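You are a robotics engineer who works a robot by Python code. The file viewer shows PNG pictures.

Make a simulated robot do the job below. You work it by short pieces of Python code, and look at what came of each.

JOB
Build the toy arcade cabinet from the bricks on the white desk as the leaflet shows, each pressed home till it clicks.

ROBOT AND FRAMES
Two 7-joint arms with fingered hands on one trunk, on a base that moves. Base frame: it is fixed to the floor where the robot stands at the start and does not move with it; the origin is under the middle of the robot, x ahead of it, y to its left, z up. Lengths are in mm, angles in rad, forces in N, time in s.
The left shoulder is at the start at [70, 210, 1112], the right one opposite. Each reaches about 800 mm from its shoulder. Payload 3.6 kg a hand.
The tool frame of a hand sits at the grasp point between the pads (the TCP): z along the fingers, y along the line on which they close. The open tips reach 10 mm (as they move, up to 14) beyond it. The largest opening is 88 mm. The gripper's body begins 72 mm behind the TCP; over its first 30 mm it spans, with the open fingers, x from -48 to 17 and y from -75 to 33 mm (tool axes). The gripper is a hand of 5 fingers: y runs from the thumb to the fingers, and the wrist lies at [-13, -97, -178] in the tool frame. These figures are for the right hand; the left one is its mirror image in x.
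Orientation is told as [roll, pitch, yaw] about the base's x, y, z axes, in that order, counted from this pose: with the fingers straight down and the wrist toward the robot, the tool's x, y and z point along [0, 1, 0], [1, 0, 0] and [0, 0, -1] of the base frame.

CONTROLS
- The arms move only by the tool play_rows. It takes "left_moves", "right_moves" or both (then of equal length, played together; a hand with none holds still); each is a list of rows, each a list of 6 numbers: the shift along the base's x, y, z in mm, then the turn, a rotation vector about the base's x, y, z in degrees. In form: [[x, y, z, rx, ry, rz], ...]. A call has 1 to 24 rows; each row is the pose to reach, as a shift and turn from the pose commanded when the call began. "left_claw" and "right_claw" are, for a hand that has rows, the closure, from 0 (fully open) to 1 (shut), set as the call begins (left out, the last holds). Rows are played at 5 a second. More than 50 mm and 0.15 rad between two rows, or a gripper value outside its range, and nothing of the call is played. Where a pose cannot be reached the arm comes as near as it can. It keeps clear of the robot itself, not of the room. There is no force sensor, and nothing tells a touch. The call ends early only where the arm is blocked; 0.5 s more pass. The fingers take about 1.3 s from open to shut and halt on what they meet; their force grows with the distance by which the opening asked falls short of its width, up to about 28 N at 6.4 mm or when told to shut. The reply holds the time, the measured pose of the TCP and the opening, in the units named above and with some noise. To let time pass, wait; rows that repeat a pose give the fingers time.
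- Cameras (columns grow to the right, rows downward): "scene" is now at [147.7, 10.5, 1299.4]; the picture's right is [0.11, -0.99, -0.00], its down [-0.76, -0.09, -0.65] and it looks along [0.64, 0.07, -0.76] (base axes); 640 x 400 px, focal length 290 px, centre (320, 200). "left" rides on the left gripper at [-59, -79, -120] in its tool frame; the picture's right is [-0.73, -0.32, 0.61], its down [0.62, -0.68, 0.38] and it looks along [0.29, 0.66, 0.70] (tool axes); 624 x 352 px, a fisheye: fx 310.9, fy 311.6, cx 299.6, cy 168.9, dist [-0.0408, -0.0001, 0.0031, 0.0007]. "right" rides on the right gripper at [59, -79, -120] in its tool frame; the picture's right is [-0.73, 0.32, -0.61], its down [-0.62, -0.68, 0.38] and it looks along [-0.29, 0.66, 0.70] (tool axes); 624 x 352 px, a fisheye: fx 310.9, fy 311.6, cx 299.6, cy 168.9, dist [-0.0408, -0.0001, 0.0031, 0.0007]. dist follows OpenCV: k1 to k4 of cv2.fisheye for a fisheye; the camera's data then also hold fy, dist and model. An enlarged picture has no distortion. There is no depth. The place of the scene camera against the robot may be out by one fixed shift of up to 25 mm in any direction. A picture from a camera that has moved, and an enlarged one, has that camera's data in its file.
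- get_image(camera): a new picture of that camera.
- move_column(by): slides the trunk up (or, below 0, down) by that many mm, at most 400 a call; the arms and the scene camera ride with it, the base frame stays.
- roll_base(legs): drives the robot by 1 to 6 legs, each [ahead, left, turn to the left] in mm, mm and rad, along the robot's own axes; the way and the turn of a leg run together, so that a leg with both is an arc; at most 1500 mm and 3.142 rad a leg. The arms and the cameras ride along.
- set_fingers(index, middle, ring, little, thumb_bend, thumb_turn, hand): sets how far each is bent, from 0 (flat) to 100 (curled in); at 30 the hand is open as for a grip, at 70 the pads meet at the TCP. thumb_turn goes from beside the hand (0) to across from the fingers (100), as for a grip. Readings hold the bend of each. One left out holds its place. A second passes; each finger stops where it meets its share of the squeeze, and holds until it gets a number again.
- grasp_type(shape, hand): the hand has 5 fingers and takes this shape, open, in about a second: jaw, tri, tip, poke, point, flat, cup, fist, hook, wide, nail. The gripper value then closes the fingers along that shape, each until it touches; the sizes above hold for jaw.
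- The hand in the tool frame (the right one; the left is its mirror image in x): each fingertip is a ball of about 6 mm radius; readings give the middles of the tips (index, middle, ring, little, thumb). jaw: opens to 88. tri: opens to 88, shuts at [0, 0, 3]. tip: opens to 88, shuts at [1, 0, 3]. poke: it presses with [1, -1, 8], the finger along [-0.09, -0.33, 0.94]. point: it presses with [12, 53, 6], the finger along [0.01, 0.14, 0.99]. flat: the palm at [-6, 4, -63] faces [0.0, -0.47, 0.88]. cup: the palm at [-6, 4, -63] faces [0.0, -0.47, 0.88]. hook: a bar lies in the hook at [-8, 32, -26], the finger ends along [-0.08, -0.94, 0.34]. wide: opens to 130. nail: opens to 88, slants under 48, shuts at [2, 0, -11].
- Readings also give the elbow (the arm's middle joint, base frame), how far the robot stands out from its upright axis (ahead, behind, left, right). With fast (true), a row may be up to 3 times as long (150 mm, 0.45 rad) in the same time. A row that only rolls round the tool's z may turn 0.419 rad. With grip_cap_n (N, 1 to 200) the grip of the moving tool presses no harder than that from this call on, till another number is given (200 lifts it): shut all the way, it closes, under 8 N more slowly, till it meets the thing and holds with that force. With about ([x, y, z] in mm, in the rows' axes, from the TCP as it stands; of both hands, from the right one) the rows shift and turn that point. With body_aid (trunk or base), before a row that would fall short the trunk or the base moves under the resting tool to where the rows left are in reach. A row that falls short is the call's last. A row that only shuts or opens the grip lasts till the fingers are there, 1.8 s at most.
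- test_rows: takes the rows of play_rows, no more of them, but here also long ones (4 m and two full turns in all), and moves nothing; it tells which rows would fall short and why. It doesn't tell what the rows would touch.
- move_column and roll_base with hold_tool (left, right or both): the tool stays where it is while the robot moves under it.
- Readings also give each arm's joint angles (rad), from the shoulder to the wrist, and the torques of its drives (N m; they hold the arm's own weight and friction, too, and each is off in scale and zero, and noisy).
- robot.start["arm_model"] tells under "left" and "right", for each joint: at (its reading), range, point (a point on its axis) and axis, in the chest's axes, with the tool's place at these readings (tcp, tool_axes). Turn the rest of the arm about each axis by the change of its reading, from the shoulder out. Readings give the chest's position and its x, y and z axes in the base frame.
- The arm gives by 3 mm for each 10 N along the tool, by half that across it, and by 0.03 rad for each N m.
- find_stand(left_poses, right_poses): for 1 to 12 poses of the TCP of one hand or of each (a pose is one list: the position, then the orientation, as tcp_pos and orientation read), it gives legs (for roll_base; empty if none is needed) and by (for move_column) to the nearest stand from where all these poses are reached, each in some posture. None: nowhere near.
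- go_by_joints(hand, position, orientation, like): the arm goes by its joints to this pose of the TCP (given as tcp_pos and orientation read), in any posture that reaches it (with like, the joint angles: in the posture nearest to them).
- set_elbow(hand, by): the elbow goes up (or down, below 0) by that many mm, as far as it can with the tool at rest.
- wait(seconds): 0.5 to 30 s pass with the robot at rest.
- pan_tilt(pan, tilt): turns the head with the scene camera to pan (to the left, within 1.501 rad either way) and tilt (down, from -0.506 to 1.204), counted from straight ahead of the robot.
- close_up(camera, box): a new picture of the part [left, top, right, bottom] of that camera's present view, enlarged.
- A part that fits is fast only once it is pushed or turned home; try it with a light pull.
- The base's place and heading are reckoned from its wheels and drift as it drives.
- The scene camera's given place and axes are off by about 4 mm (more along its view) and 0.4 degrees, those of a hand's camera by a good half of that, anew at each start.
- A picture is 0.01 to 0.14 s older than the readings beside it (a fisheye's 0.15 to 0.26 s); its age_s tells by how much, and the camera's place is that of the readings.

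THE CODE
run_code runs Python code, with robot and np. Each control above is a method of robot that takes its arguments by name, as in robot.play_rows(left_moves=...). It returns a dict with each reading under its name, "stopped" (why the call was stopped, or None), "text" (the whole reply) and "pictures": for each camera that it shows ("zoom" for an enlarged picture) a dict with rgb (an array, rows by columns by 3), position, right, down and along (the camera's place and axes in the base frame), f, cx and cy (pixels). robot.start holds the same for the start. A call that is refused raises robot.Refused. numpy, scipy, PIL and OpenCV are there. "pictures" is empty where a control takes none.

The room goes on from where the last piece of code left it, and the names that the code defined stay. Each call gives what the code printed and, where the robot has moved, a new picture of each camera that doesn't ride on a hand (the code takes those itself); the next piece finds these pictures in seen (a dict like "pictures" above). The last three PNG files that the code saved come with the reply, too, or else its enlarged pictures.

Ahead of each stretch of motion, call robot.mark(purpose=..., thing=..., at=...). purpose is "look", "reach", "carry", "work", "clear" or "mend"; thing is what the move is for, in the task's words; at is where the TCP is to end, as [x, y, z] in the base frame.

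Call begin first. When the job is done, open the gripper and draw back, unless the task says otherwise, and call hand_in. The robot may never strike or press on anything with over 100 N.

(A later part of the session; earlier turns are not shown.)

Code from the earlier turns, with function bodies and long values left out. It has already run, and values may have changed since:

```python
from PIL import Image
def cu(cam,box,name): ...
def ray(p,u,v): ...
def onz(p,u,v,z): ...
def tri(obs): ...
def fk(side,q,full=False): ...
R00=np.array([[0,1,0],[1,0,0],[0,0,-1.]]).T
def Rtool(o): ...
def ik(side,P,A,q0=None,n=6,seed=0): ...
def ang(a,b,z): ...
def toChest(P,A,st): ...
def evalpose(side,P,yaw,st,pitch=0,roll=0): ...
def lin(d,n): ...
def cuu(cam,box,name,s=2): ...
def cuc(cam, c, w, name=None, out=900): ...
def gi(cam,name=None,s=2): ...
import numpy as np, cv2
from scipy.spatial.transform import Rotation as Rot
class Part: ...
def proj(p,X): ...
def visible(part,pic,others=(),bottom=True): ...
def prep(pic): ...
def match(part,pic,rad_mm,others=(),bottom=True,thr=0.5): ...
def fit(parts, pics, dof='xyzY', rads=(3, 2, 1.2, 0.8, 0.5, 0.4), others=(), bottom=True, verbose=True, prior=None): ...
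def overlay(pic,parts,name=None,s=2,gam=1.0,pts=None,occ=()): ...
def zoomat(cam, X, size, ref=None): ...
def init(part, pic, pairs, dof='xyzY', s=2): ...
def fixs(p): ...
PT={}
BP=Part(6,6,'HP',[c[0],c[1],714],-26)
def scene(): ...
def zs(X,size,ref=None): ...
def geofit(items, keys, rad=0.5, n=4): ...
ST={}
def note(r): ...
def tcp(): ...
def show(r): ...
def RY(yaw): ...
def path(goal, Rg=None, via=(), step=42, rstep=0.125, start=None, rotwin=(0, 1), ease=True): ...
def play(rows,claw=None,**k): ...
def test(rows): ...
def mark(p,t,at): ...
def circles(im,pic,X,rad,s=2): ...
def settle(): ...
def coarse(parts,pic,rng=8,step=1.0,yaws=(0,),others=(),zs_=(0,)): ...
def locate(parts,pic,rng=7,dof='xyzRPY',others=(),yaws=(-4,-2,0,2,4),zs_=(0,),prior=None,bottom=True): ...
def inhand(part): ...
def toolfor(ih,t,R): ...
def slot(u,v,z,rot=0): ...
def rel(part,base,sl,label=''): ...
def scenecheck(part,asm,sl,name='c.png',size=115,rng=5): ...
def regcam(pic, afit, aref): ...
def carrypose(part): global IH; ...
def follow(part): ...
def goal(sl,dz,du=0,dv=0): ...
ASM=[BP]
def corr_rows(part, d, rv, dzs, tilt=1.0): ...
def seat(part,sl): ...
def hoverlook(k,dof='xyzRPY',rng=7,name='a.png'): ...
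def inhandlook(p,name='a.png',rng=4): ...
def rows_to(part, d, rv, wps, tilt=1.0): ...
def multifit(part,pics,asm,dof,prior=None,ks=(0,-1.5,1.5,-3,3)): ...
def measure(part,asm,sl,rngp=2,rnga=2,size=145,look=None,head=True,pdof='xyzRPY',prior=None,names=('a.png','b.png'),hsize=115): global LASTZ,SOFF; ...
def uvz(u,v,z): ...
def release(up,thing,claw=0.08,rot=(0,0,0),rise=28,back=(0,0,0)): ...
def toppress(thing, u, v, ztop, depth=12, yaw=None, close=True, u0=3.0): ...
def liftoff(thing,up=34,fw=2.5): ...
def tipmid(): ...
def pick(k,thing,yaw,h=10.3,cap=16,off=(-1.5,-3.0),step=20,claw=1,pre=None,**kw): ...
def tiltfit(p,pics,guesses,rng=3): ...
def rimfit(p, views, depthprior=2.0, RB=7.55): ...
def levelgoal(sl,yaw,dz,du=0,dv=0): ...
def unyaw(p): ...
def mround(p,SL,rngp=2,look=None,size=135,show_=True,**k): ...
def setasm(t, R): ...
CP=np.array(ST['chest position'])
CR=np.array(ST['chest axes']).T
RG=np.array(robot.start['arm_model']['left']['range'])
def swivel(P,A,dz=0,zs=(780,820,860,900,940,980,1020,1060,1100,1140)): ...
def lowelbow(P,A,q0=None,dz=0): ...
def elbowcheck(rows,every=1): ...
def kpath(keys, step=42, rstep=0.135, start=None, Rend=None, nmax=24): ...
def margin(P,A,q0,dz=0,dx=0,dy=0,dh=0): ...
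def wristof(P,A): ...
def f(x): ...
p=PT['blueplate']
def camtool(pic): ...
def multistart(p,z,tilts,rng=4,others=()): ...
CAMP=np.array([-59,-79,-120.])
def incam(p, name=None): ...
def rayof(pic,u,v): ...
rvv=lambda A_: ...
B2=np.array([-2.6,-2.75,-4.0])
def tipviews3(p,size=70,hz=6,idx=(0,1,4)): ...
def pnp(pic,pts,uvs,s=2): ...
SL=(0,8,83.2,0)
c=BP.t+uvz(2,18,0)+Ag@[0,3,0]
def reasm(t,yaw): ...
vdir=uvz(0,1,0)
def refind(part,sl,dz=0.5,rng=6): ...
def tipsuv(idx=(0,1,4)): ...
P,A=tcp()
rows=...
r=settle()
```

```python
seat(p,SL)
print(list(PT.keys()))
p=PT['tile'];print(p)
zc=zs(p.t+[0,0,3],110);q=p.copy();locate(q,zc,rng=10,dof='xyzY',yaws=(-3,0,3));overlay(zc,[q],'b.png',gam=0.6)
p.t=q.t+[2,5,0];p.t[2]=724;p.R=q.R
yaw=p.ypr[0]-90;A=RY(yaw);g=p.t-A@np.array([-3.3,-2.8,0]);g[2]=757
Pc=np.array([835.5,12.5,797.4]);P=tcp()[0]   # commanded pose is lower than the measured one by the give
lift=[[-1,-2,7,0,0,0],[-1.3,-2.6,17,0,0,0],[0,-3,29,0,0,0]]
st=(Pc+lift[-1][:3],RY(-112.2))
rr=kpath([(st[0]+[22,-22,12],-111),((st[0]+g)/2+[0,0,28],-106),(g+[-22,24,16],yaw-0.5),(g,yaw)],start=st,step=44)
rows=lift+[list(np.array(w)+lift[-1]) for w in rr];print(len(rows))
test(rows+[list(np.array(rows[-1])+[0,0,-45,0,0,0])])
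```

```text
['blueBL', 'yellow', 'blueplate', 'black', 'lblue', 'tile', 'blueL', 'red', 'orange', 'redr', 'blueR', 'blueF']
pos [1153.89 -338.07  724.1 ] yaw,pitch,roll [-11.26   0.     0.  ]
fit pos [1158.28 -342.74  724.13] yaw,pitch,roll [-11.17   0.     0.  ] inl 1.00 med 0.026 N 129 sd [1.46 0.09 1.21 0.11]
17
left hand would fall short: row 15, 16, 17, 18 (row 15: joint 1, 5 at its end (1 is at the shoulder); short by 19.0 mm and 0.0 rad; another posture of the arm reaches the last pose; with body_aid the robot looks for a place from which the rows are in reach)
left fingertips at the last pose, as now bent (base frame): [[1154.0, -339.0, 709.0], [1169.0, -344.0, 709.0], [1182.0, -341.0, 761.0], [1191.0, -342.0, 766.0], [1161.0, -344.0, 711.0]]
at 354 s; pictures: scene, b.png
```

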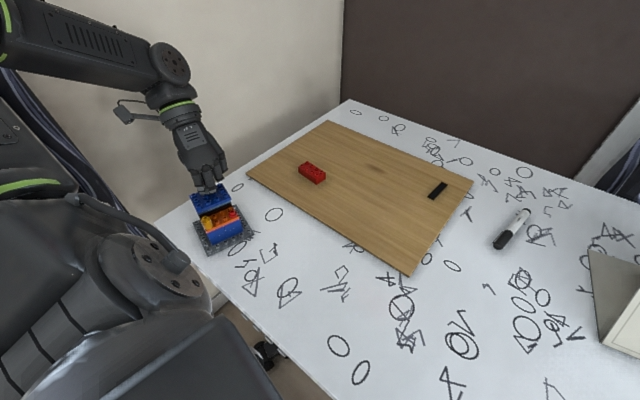

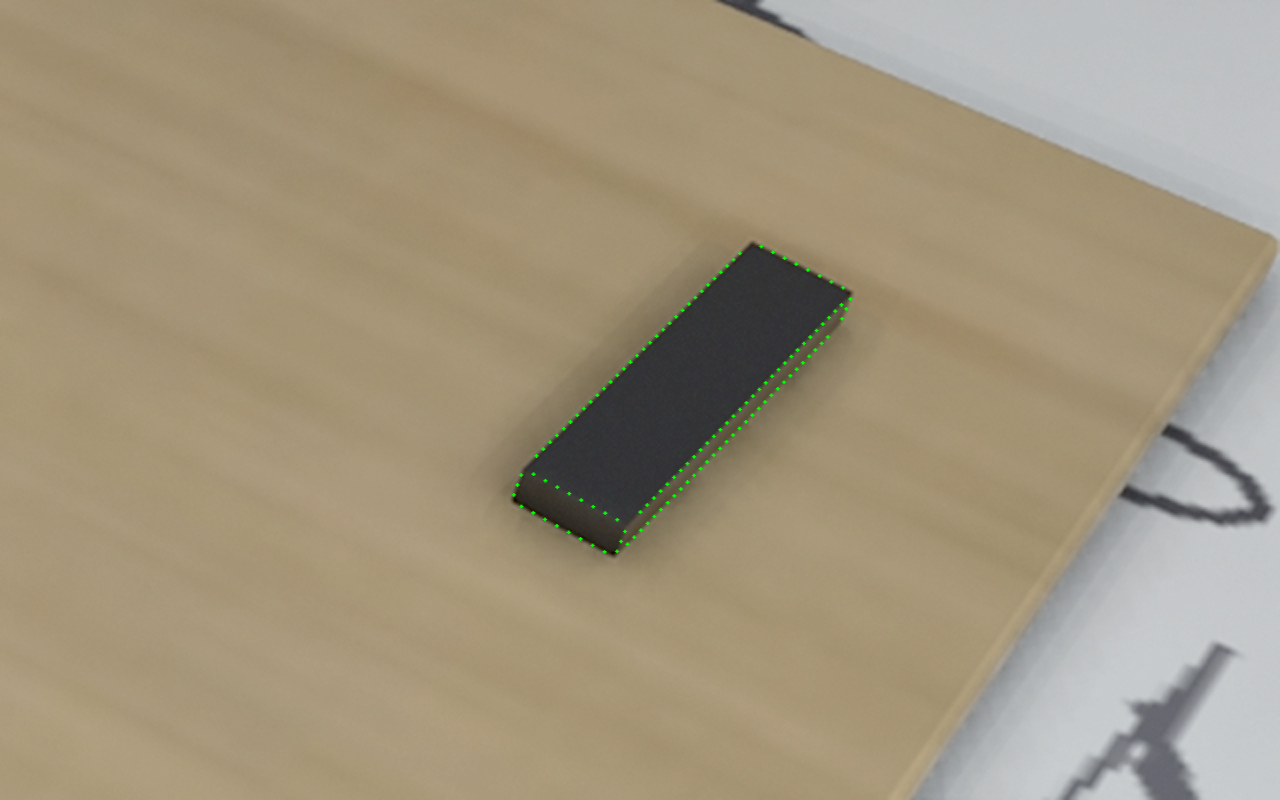

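```python
mark('clear','blue 3x4 plate',Pc+[0,-3,32])
r=play([[-1,-2,7,0,0,0],[-1.3,-2.6,17,0,0,0],[0,-3,32,0,0,0]])
print(RG.round(2)); print(CP,ST['chest position'])
gp=g.copy();gp[2]=713
for dz in (-10,-40):
    print('dz',dz);swivel(gp,A,dz=dz)
```

```text
stop None tcp [833.4, 8.8, 828.9] [0.001, -0.004, -1.96] w 0.0 elbow [624.6, 43.5, 1140.8] chest z 980.7
  q [0.447, 2.241, -1.025, 1.824, 2.69, -1.41, -2.265] tau [1.72, 10.05, 5.88, -2.87, 0.43, -0.26, 0.07]
  tips [[-6.7, -0.5, 3.4], [7.2, 2.2, 2.0], [21.1, -4.6, -48.9], [31.3, -5.8, -53.2], [-0.6, 1.5, 0.7]]
[[-1.15  2.97]
 [-0.4   2.57]
 [-2.57  2.57]
 [ 0.03  2.51]
 [-2.86  2.86]
 [-1.41  1.41]
 [-3.    3.  ]]
[ 490.2 -402.1  990.6] [491.1, -401.0, 980.7]
dz -10
    [ 915. -178.  940.] [ 1.43  0.5  -1.64  0.57  2.27 -1.34 -1.55]
dz -40
    [ 916. -171.  940.] [ 1.56  0.52 -1.89  0.63  2.49 -1.31 -1.55]
at 356 s; pictures: scene
```

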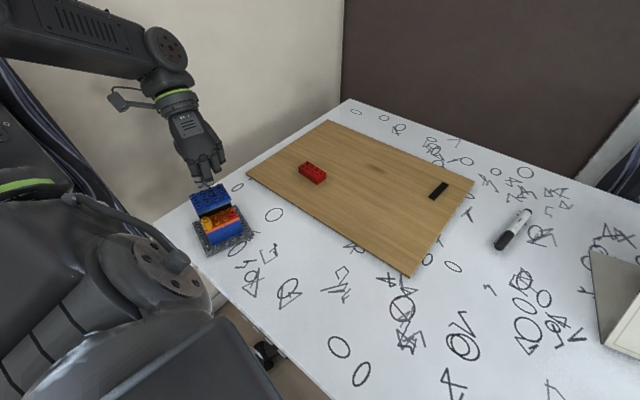

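```python
q0=np.array(ST['left_joint angles']);dzc=ST['chest position'][2]-CP[2]
def fkw(q,dz=None):
    a,b,pts=fk('left',q,True);o=CP+[0,0,dzc if dz is None else dz]
    return CR@a+o,CR@b,[CR@x+o for x in pts]
print(fkw(q0)[0].round(0),tcp()[0])
for zh_ in (713,757,785):
    gh=g.copy();gh[2]=zh_
    print(zh_,margin(gh,A,[1.43,0.5,-1.64,0.6,2.27,-1.3,-1.55],dz=dzc),margin(gh,A,[0.6,0.6,-0.9,0.7,2.27,-1.3,-1.55],dz=dzc))
gh=g.copy();gh[2]=770
q1=margin(gh,A,[1.43,0.5,-1.64,0.6,2.27,-1.3,-1.55],dz=dzc)[2]
for s in np.linspace(0,1,11):
    Pq,Aq,pts=fkw(q0+(q1-q0)*s);print(round(s,1),Pq.round(0),Rot.from_matrix(Aq@R00.T).as_euler('xyz',degrees=True).round(0),'elbow',pts[3].round(0),'wrist',pts[5].round(0))
```

```text
[830.  10. 830.] [833.4   8.8 828.9]
713 (0.1, 0.14, array([ 1.53,  0.48, -2.02,  0.57,  2.63, -1.27, -1.63]), array([ 917., -183.,  959.])) (0.1, 0.14, array([ 1.53,  0.48, -2.02,  0.57,  2.63, -1.27, -1.63]), array([ 917., -183.,  959.]))
757 (0.1, 0.12, array([ 1.64,  0.51, -2.05,  0.66,  2.63, -1.3 , -1.57]), array([ 916., -172.,  987.])) (0.1, 0.12, array([ 1.64,  0.51, -2.05,  0.66,  2.63, -1.3 , -1.57]), array([ 916., -172.,  987.]))
785 (0.1, 0.09, array([ 1.69,  0.52, -2.07,  0.68,  2.64, -1.32, -1.54]), array([ 915., -169., 1003.])) (0.1, 0.09, array([ 1.69,  0.52, -2.07,  0.68,  2.64, -1.32, -1.54]), array([ 915., -169., 1003.]))
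0.0 [830.  10. 830.] [   0.   -0. -112.] elbow [ 623.   45. 1142.] wrist [ 878.   96. 1007.]
0.1 [854.   9. 792.] [   2.   -6. -106.] elbow [ 635.   69. 1092.] wrist [891. 117. 959.]
0.2 [881.  -4. 754.] [   2.  -11. -101.] elbow [ 656.   81. 1043.] wrist [914. 122. 910.]
0.3 [912. -29. 719.] [ -0. -16. -98.] elbow [687.  81. 999.] wrist [945. 109. 864.]
0.4 [946. -63. 691.] [ -3. -19. -96.] elbow [724.  69. 964.] wrist [983.  82. 828.]
0.5 [ 982. -105.  673.] [ -5. -20. -95.] elbow [765.  46. 939.] wrist [1026.   42.  806.]
0.6 [1020. -151.  666.] [ -7. -19. -96.] elbow [807.  14. 927.] wrist [1070.   -7.  799.]
0.7 [1057. -199.  671.] [ -8. -17. -97.] elbow [846. -25. 927.] wrist [1112.  -62.  810.]
0.8 [1094. -246.  689.] [ -7. -12. -99.] elbow [879. -70. 940.] wrist [1149. -122.  839.]
0.9 [1129. -293.  721.] [  -5.   -7. -100.] elbow [ 903. -118.  963.] wrist [1177. -183.  885.]
1.0 [1161. -339.  768.] [  -1.   -0. -101.] elbow [ 916. -169.  993.] wrist [1194. -246.  945.]
at 356 s; pictures: none, as the robot has not moved
```

```python
P0=tcp()[0];yaw=p.ypr[0]-90
def tryp(keys,ext=(-44,),verbose=True,step=44):
    rows=kpath(keys,step=step)
    t=robot.test_rows(left_moves=rows+[list(np.array(rows[-1])+[0,0,e,0,0,0]) for e in ext])['text'].split('\n')[0]
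    if verbose: print(len(rows),t[:150])
    return rows,t.startswith('every')
for via,yv in (([985,-110,760],-105),([1000,-90,760],-112),([1020,-120,755],-120),([980,-140,750],-120),([1040,-140,770],-125),([1060,-150,770],-112),([1000,-170,755],-110)):
    print(via,yv,end=': ')
    tryp([(P0+[45,-25,0],-112),(np.array(via,float),yv),(g+[-25,30,8],yaw-2),(g,yaw)])
```

```text
[985, -110, 760] -105: 14 left hand would fall short: row 12, 13, 14, 15 (row 12: joint 1, 5 at its end (1 is at the shoulder); short by 37.0 mm and 0.0 rad; another posture of
[1000, -90, 760] -112: 14 left hand would fall short: row 12, 13, 14, 15 (row 12: joint 1, 5 at its end (1 is at the shoulder); short by 42.0 mm and 0.035 rad; another posture 
[1020, -120, 755] -120: 14 left hand would fall short: row 11, 12, 13, 14, 15 (row 11: joint 1, 5 at its end (1 is at the shoulder); short by 11.0 mm and 0.017 rad; another post
[980, -140, 750] -120: 14 left hand would fall short: row 12, 13, 14, 15 (row 12: joint 1, 5 at its end (1 is at the shoulder); short by 41.0 mm and 0.052 rad; another posture 
[1040, -140, 770] -125: 14 left hand would fall short: row 11, 12, 13, 14, 15 (row 11: joint 1, 5 at its end (1 is at the shoulder); short by 20.0 mm and 0.052 rad; another post
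[1060, -150, 770] -112: 14 left hand would fall short: row 11, 12, 13, 14, 15 (row 11: joint 1, 5 at its end (1 is at the shoulder); short by 17.0 mm and 0.017 rad; another post
[1000, -170, 755] -110: 14 left hand would fall short: row 12, 13, 14, 15 (row 12: joint 1, 5 at its end (1 is at the shoulder); short by 37.0 mm and 0.017 rad; another posture
at 356 s; pictures: scene
```

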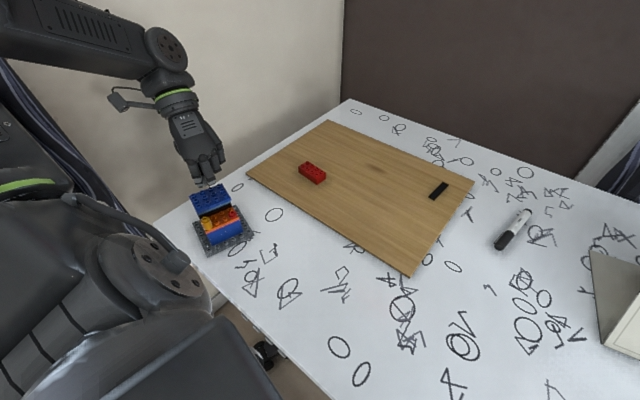

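```python
am=robot.start['arm_model']['left']
for j in am['joints'] if 'joints' in am else am: print(j if not isinstance(j,str) else (j,am[j]))
for q2 in (1.4,1.5,1.57,1.65):
    E=np.array([fkw([q1_,q2,0,1.5,2,-1,-1])[2][3] for q1_ in (-1,0,1,2)]);print(q2,E.round(0).tolist())
print([x.round(0) for x in fkw(q0)[2]])
```

```text
('at', [0.65729, 0.50492, -0.5215, 1.63886, 0.44523, -1.39731, 0.49498])
('range', [[-1.15192, 2.96706], [-0.40143, 2.56563], [-2.56563, 2.56563], [0.03491, 2.51327], [-2.86234, 2.86234], [-1.41372, 1.41372], [-3.00197, 3.00197]])
('point', [[66.7, 142.6, 0.3], [66.7, 210.5, 0.3], [116.1, 255.0, -63.3], [255.6, 346.2, -201.8], [346.8, 315.8, -185.1], [504.1, 223.1, -108.4], [537.4, 223.1, -152.1]])
('axis', [[0.0, -1.0, 0.0002], [0.7899, 0.0001, 0.6133], [-0.5367, -0.4836, 0.6914], [-0.1363, -0.759, -0.6367], [-0.7942, 0.4679, -0.3877], [-0.378, -0.88, -0.2876], [-0.6056, 0.0001, 0.7957]])
('slides', [False, False, False, False, False, False, False])
('tcp', [601.8, 210.5, -285.7])
('tool_axes', [[0.0, 1.0, -0.0001], [1.0, 0.0, 0.0048], [0.0048, -0.0001, -1.0]])
1.4 [[667.0, 81.0, 928.0], [722.0, 65.0, 929.0], [752.0, 57.0, 978.0], [728.0, 64.0, 1029.0]]
1.5 [[693.0, 77.0, 945.0], [723.0, 69.0, 959.0], [728.0, 67.0, 994.0], [702.0, 75.0, 1016.0]]
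1.57 [[710.0, 73.0, 956.0], [723.0, 69.0, 981.0], [711.0, 73.0, 1005.0], [684.0, 81.0, 1007.0]]
1.65 [[730.0, 67.0, 970.0], [723.0, 69.0, 1005.0], [691.0, 78.0, 1019.0], [662.0, 86.0, 997.0]]
[array([ 593., -283.,  981.]), array([ 612., -218.,  981.]), array([ 608., -142., 1032.]), array([ 623.,   45., 1142.]), array([ 708.,   79., 1108.]), array([ 878.,   96., 1007.]), array([866.,  65., 964.])]
at 356 s; pictures: none, as the robot has not moved
```

```python
def longtest(pts,dz=0):
    P0,A0=tcp()
    rows=[list(np.array(k,float)-[0,0,dz]-P0)+list(np.degrees(Rot.from_matrix(RY(y)@A0.T).as_rotvec())) for k,y in pts]
    return robot.test_rows(left_moves=rows)['text'].split('\n')[0][:170]
gp=g.copy();gp[2]=712;gs=np.array([836,18,800.])
for dz in (30,60,90):
  for via,yv in (([950,-110,790],-108),([960,-120,765],-105),([990,-140,790],-108)):
    out=[(P0+[50,-40,0],-111),(via,yv),(g+[-60,65,15],yaw-2),(g,yaw),(gp,yaw)]
    back=[(g,yaw),(g+[-60,65,15],yaw-2),(via,yv),(P0+[50,-40,0],-111),(gs+[0,0,22],-113.8),(gs,-113.8)]
    print(dz,via,longtest(out+back,dz))
```

```text
30 [950, -110, 790] left hand would fall short: row 3, 4, 5, 6, 7, 8, 9, 10, 11 (row 3: joint 1, 5 at its end (1 is at the shoulder); short by 13.0 mm and 0.0 rad; another posture of the arm
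30 [960, -120, 765] every row is in reach
30 [990, -140, 790] left hand would fall short: row 3, 4, 5, 6, 7 (row 3: joint 1, 5 at its end (1 is at the shoulder); short by 13.0 mm and 0.0 rad; another posture of the arm reaches the l
60 [950, -110, 790] every row is in reach
60 [960, -120, 765] every row is in reach
60 [990, -140, 790] every row is in reach
90 [950, -110, 790] left hand would fall short: row 5 (row 5: joint 6 at its end (1 is at the shoulder); short by 18.0 mm and 0.0 rad; another posture of the arm reaches the last pose; with 
90 [960, -120, 765] left hand would fall short: row 5 (row 5: joint 6 at its end (1 is at the shoulder); short by 18.0 mm and 0.0 rad; another posture of the arm reaches the last pose; with 
90 [990, -140, 790] left hand would fall short: row 5 (row 5: joint 6 at its end (1 is at the shoulder); short by 18.0 mm and 0.0 rad; another posture of the arm reaches the last pose; with
at 356 s; pictures: scene
```

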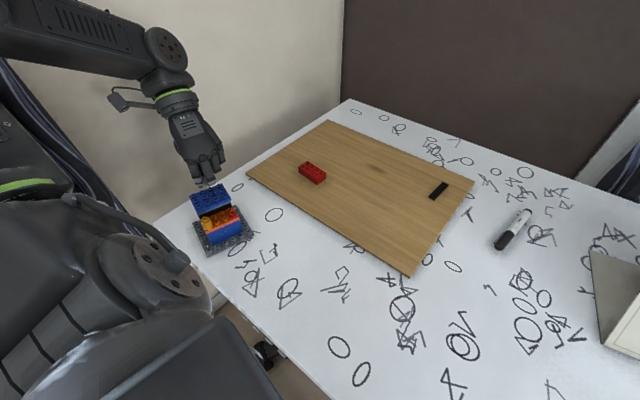

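```python
gr=np.array([1050,-70,734.]);gsr=np.array([824,-7,815.]);gp[2]=710
for dz in (45,55,65,75):
    via,yv=[965,-120,780],-107
    out=[(P0+[50,-40,0],-111),(via,yv),(g+[-60,65,15],yaw-2),(g,yaw),(gp,yaw)]
    back=[(g,yaw),(g+[-60,65,15],yaw-2),(via,yv),(P0+[50,-40,0],-111),(gs+[0,0,22],-113.8),(gs,-113.8)]
    red=[(gs+[0,0,25],-113.8),([950,-30,815],-108),(gr+[0,0,45],-103),(gr,-103),(gr+[0,0,40],-100),([950,-50,830],-65),(gsr+[30,-10,32],-30),(gsr+[0,0,16],-24),(gsr-[0,0,16],-24),(gsr+[0,0,34],-24)]
    print(dz,longtest(out+back,dz));print('   red',longtest(red,dz))
```

```text
45 every row is in reach
   red every row is in reach
55 every row is in reach
   red left hand would fall short: row 4 (row 4: joint 1, 5 at its end (1 is at the shoulder); short by 11.0 mm and 0.0 rad; another posture of the arm reaches the last pose; wi
65 every row is in reach
   red left hand would fall short: row 4 (row 4: joint 1, 5 at its end (1 is at the shoulder); short by 21.0 mm and 0.0 rad; another posture of the arm reaches the last pose; wi
75 every row is in reach
   red left hand would fall short: row 4 (row 4: joint 1, 5 at its end (1 is at the shoulder); short by 31.0 mm and 0.0 rad; another posture of the arm reaches the last pose; wi
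at 356 s; pictures: scene
```

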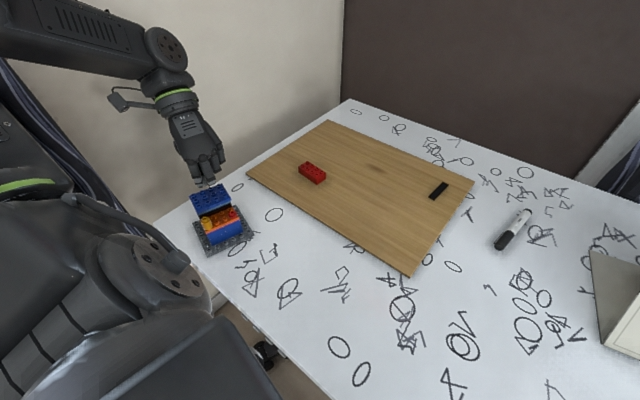

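```python
DZ=48
keys=[(P0+[48,-38,DZ-22],-111),(np.array([965,-122,778.]),-107),(g+[-70,76,8],yaw-2),(g,yaw)]
rows=kpath([(k-[0,0,DZ],y) for k,y in keys],step=44)
if test(rows+[list(np.array(rows[-1])+[0,0,-47,0,0,0])]):
    mark('reach','black 1x4 tile',g)
    r=note(robot.move_column(by=DZ));show(r)
    rows=kpath(keys,step=44);print(len(rows))
    print((tcp()[0]+np.array(rows)[:,:3]).round(0).tolist())
    if test(rows+[list(np.array(rows[-1])+[0,0,-47,0,0,0])]):
        r=play(rows)
        if not r['stopped']:
            r=note(robot.grasp_type(shape='nail',hand='left'));show(r)
            hoverlook('tile',rng=8,name='a.png');gi('left','c.png')
```

```text
every row is in reach
left fingertips at the last pose, as now bent (base frame): [[1156.0, -339.0, 660.0], [1172.0, -344.0, 660.0], [1185.0, -341.0, 712.0], [1195.0, -342.0, 717.0], [1162.0, -345.0, 662.0]]
stop None tcp [833.9, 8.4, 876.5] [0.001, -0.004, -1.96] w 0.0 elbow [627.1, 43.2, 1191.8] chest z 1026.4
  q [0.436, 2.246, -1.021, 1.826, 2.698, -1.407, -2.272] tau [2.73, 10.69, 5.8, -3.12, 0.48, -0.29, 0.04]
  tips [[-5.8, -1.3, 1.5], [8.0, 1.6, 1.5], [21.3, -4.3, -53.7], [31.7, -3.9, -59.4], [0.2, 5.2, -1.4]]
14
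[[849.0, -3.0, 871.0], [874.0, -23.0, 859.0], [900.0, -47.0, 840.0], [921.0, -71.0, 815.0], [942.0, -95.0, 792.0], [966.0, -123.0, 778.0], [993.0, -153.0, 774.0], [1019.0, -183.0, 771.0], [1046.0, -213.0, 769.0], [1073.0, -243.0, 767.0], [1099.0, -272.0, 764.0], [1126.0, -302.0, 761.0], [1149.0, -327.0, 759.0], [1163.0, -341.0, 757.0]]
every row is in reach
left fingertips at the last pose, as now bent (base frame): [[1157.0, -338.0, 708.0], [1170.0, -343.0, 708.0], [1184.0, -340.0, 764.0], [1194.0, -342.0, 769.0], [1162.0, -345.0, 711.0]]
stop None tcp [1161.5, -338.9, 757.0] [-0.003, -0.001, -1.769] w 0.0 elbow [910.8, -164.4, 972.2] chest z 1029.5
  q [1.347, 0.539, -1.393, 0.654, 2.053, -1.368, -1.489] tau [16.87, 2.07, 5.67, 0.03, 0.43, 0.22, 0.1]
  tips [[-5.6, -3.6, 1.1], [8.2, -5.1, -2.1], [20.6, -4.0, -55.2], [30.8, -3.7, -60.7], [0.3, 7.7, -2.6]]
stop None tcp [1161.4, -338.8, 757.0] [-0.003, -0.001, -1.768] w 81.7 elbow [910.8, -164.4, 972.2] chest z 1029.5
  q [1.347, 0.539, -1.393, 0.654, 2.053, -1.368, -1.489] tau [17.28, 1.45, 5.38, 0.2, 0.55, 0.08, 0.05]
  tips [[-1.7, 48.8, 3.5], [8.3, -3.7, -39.2], [20.6, -5.7, -49.1], [29.2, -7.8, -54.6], [1.1, -44.4, 2.9]]
fit pos [1159.54 -335.8   724.27] yaw,pitch,roll [-11.34   0.23  -1.09] inl 0.83 med 0.008 N 129 sd [0.13 0.42 0.73 0.87 0.65 0.37]
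at 365 s; pictures: scene, a.png, c.png
```

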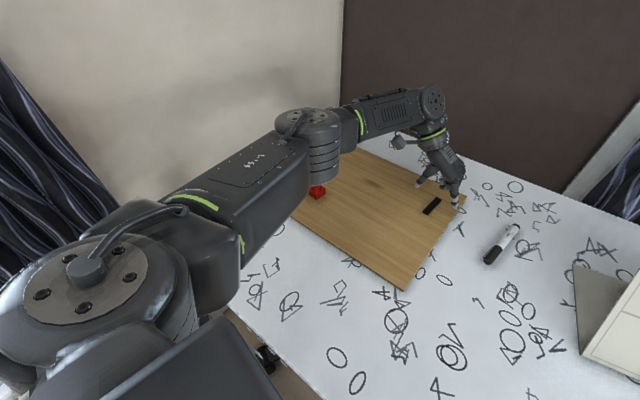

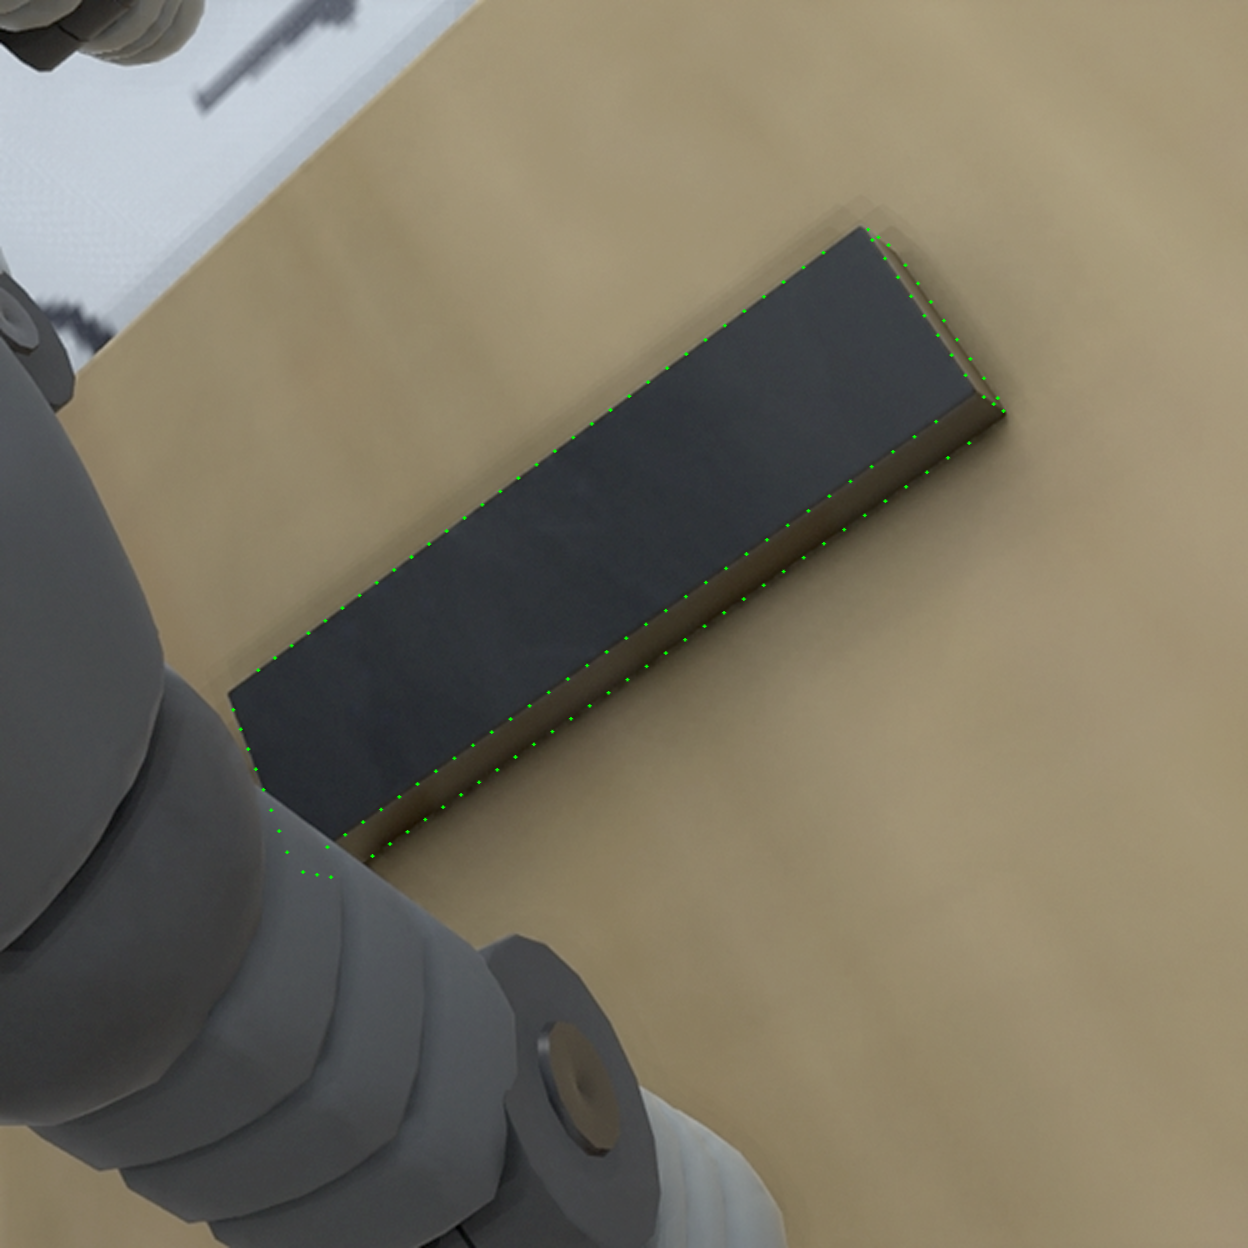

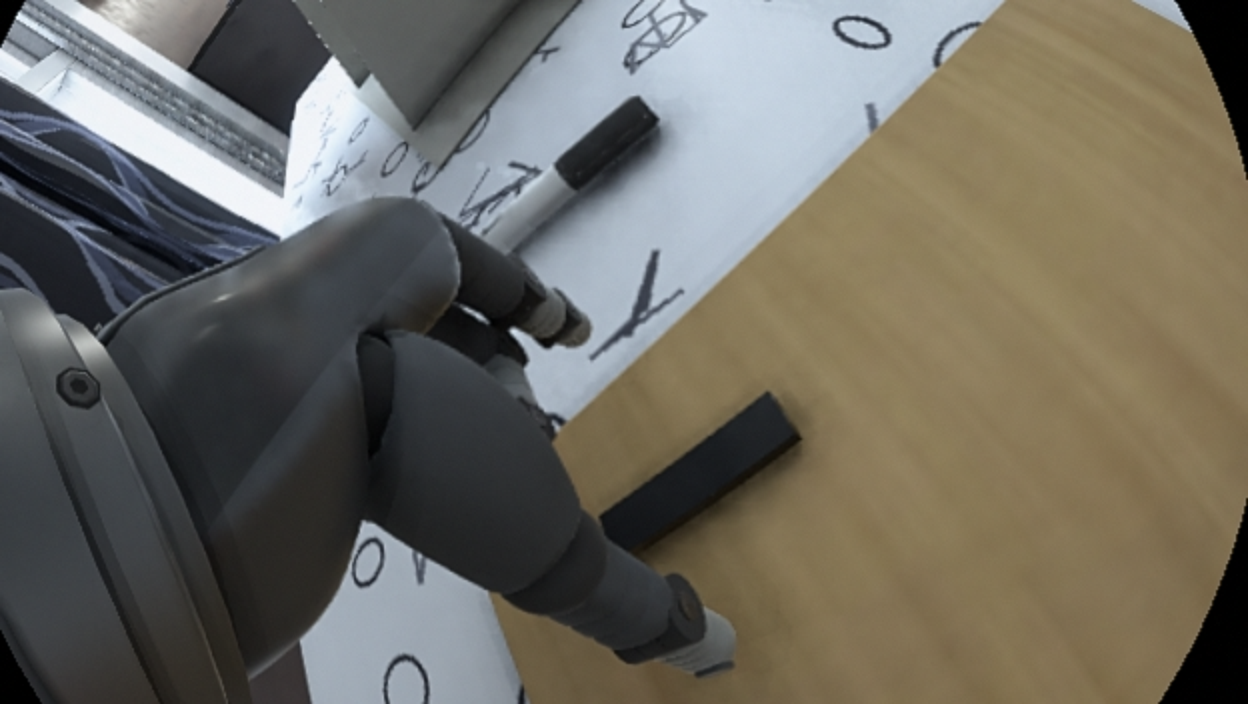

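```python
p.R=Rot.from_euler('z',p.ypr[0],degrees=True).as_matrix()
H=gi('left');z=zoomat('left',p.t+[0,0,3],90,H);fit(p,[z],'xyzY',rads=(1,0.7,0.5,0.3))
P,A=tcp();t=A.T@(p.t-np.array(z['position']))+CAMP;print(t.round(1))
ax=np.cross(A[:,1],[0,0,1]);ax/=np.linalg.norm(ax)
dv=A@(t-np.array([-4.2,-3.5,-5.0]));print(dv)
rows=[list(dv*[f,f,g_])+list(ax*1.5*f) for f,g_ in ((0.15,0.03),(0.35,0.09),(0.55,0.17),(0.75,0.26),(0.9,0.37),(1,0.5),(1,0.68),(1,0.85),(1,0.96),(1,1))]
if test(rows+[list(np.array(rows[-1])+[0,0,-7,0,0,0])]):
    mark('reach','black 1x4 tile',P+dv-[0,0,5])
    r=play(rows,claw=0.69);r=settle();show(r)
    t=incam(p,'c.png');P,A=tcp();T=np.array(ST['left_fingertips'])[[0,4]]+B2
    print('tips in the part frame',((T-t)@A.T@p.R).round(1))
    z,zc=tipviews3(p,60,idx=(0,4))
```

```text
fit pos [1159.53 -334.9   725.71] yaw,pitch,roll [-11.19   0.     0.  ] inl 0.91 med 0.020 N 129 sd [0.08 0.27 0.5  0.14]
[-4.7 -4.7 32. ]
[ -0.35191865   1.21687046 -37.00479947]
every row is in reach
left fingertips at the last pose, as now bent (base frame): [[1152.0, -384.0, 711.0], [1170.0, -337.0, 752.0], [1184.0, -336.0, 760.0], [1194.0, -337.0, 765.0], [1172.0, -289.0, 710.0]]
stop None tcp [1162.8, -339.6, 719.4] [0.003, -0.024, -1.768] w 27.3 elbow [910.6, -180.5, 956.2] chest z 1029.5
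  q [1.281, 0.482, -1.356, 0.529, 2.058, -1.351, -1.597] tau [17.06, 1.2, 4.4, 0.37, 0.54, 0.14, -0.05]
  tips [[-2.6, 19.6, -10.3], [7.8, -3.2, -39.7], [20.7, -6.0, -45.9], [30.9, -6.9, -51.1], [-0.6, -20.7, -10.8]]
stop None tcp [1162.8, -339.6, 719.4] [0.003, -0.022, -1.768] w 27.3 elbow [910.6, -180.5, 956.2] chest z 1029.5
  q [1.281, 0.482, -1.356, 0.529, 2.058, -1.351, -1.597] tau [17.78, 1.33, 4.42, 0.29, 0.54, 0.03, -0.02]
  tips [[-2.6, 19.6, -10.3], [7.8, -3.2, -39.7], [20.7, -6.0, -45.9], [30.9, -6.9, -51.1], [-0.6, -20.7, -10.8]]
in tool [-4.5 -3.1 -2.7] axis [ 0.011  0.001 -1.   ] x [1.    0.001 0.011] inl 0.77
tips in the part frame [[ -0.8 -19.9  11.6]
 [  1.1  20.4  12.1]]
fit pos [1159.27 -342.83  723.08] yaw,pitch,roll [-11.44   0.4   -1.27] inl 0.84 med 0.074 N 129 sd [0.15 0.05]
at 372 s; pictures: scene, c.png, a.png, b.png
```

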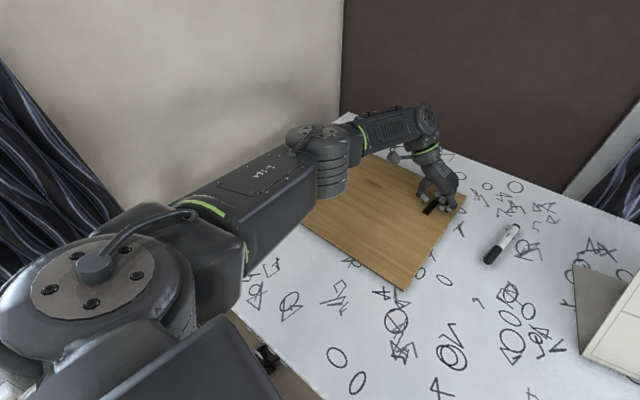

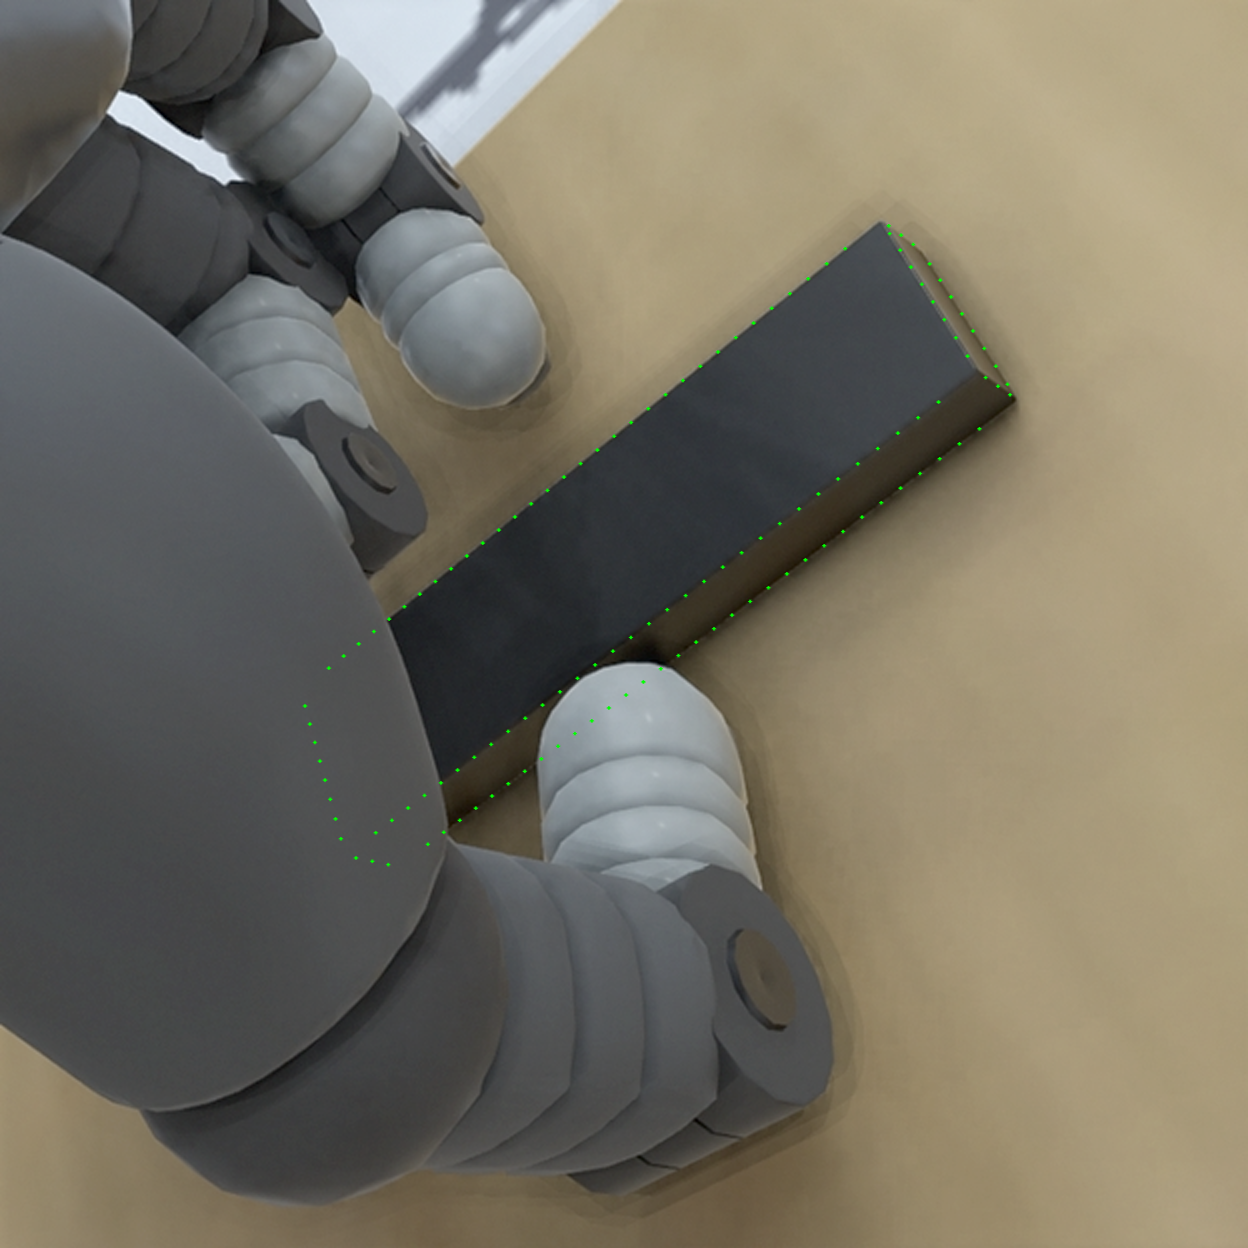

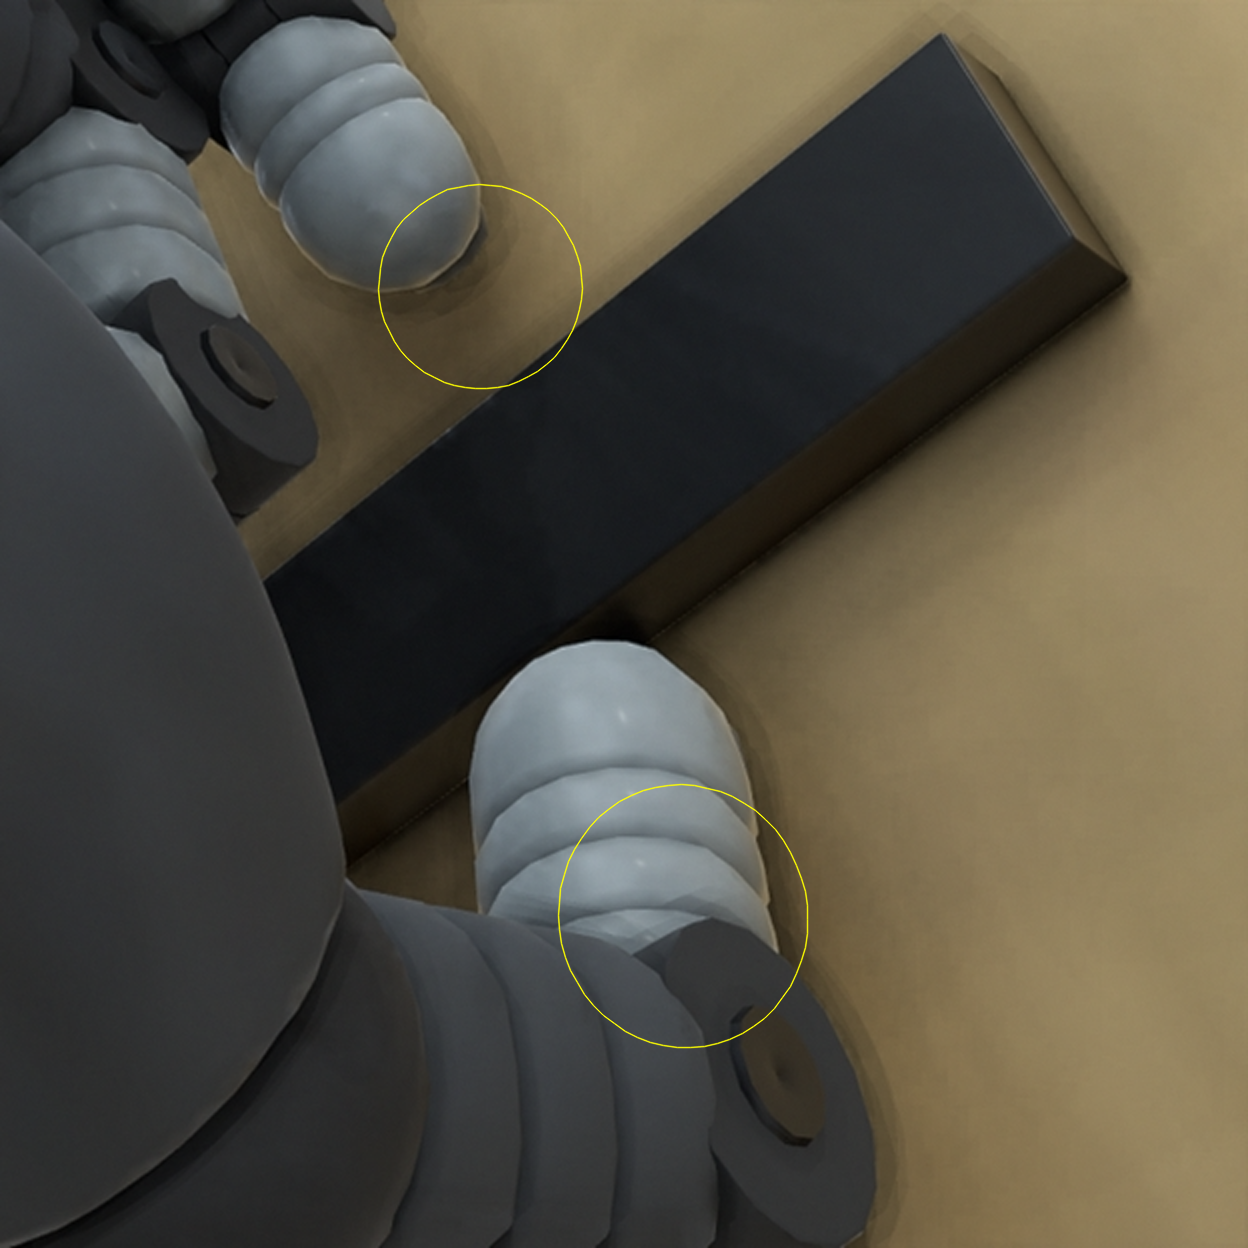

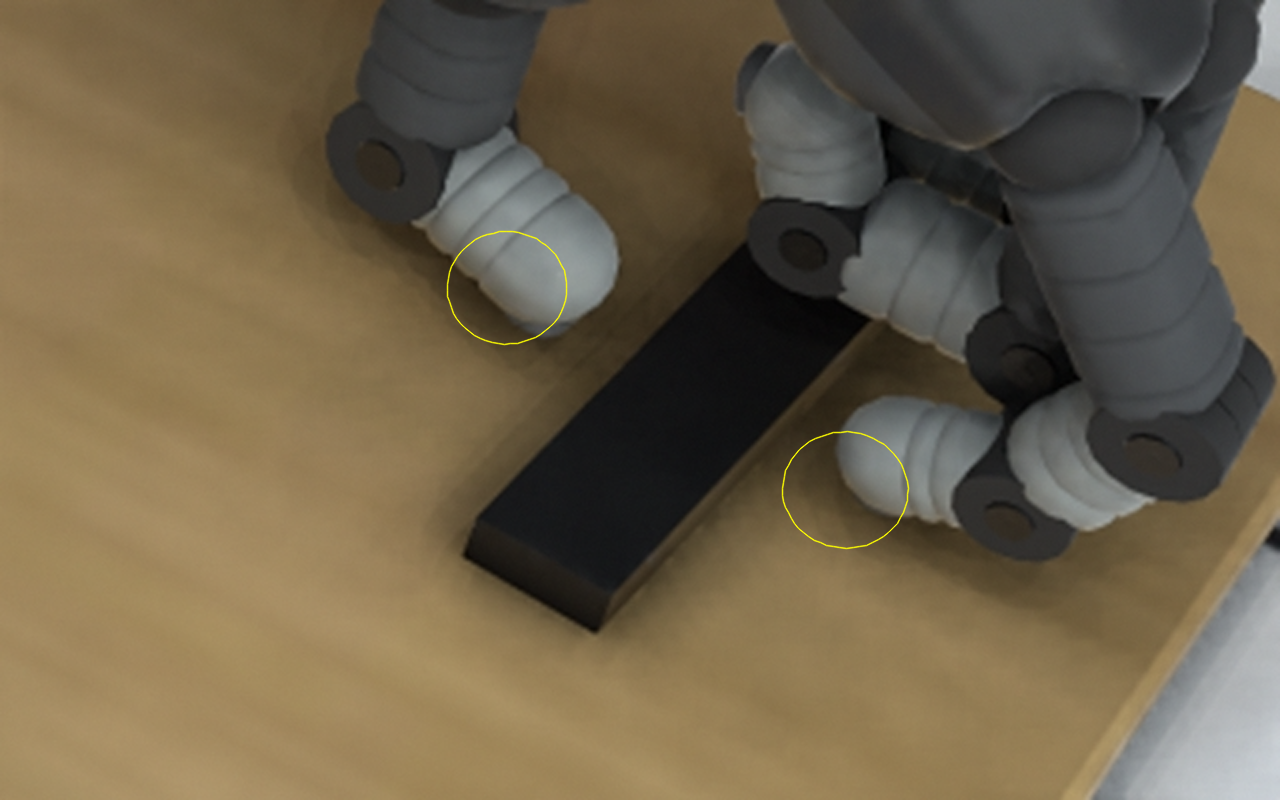

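```python
p.R=Rot.from_euler('z',-11.25,degrees=True).as_matrix()
H=gi('left');z=zoomat('left',p.t+[0,0,3.2],96,H);fit(p,[z],'xyzY',rads=(1,0.7,0.5,0.3))
P,A=tcp();t=A.T@(p.t-np.array(z['position']))+CAMP;T=np.array(ST['left_fingertips'])[[0,4]]+B2;print('in tool',t.round(1),'tips',((T-t)@A.T@p.R).round(1))
Tw=p.t+(T-t)@A.T
im=np.ascontiguousarray(cv2.resize(z['rgb'],None,fx=2,fy=2,interpolation=cv2.INTER_CUBIC));circles(im,z,Tw,6);Image.fromarray(im).save('a.png')
zc=zs(p.t+[0,0,6],85);p3=p.copy();locate(p3,zc,rng=12,dof='xy',yaws=(0,));zc=regcam(zc,p3,p)
im=overlay(zc,[p],gam=0.8);circles(im,zc,Tw,6);Image.fromarray(im).save('b.png')
```

```text
fit pos [1158.96 -336.38  723.57] yaw,pitch,roll [-11.12   0.     0.  ] inl 0.79 med 0.039 N 129 sd [0.09 0.5  0.66 0.19]
in tool [-4.5 -3.2 -3.3] tips [[ -0.8 -19.8  11.4]
 [  1.3  20.5  11. ]]
fit pos [1153.15 -341.56  723.57] yaw,pitch,roll [-11.12   0.     0.  ] inl 0.83 med 0.032 N 129 sd [0.14 0.05]
at 372 s; pictures: a.png, b.png
```

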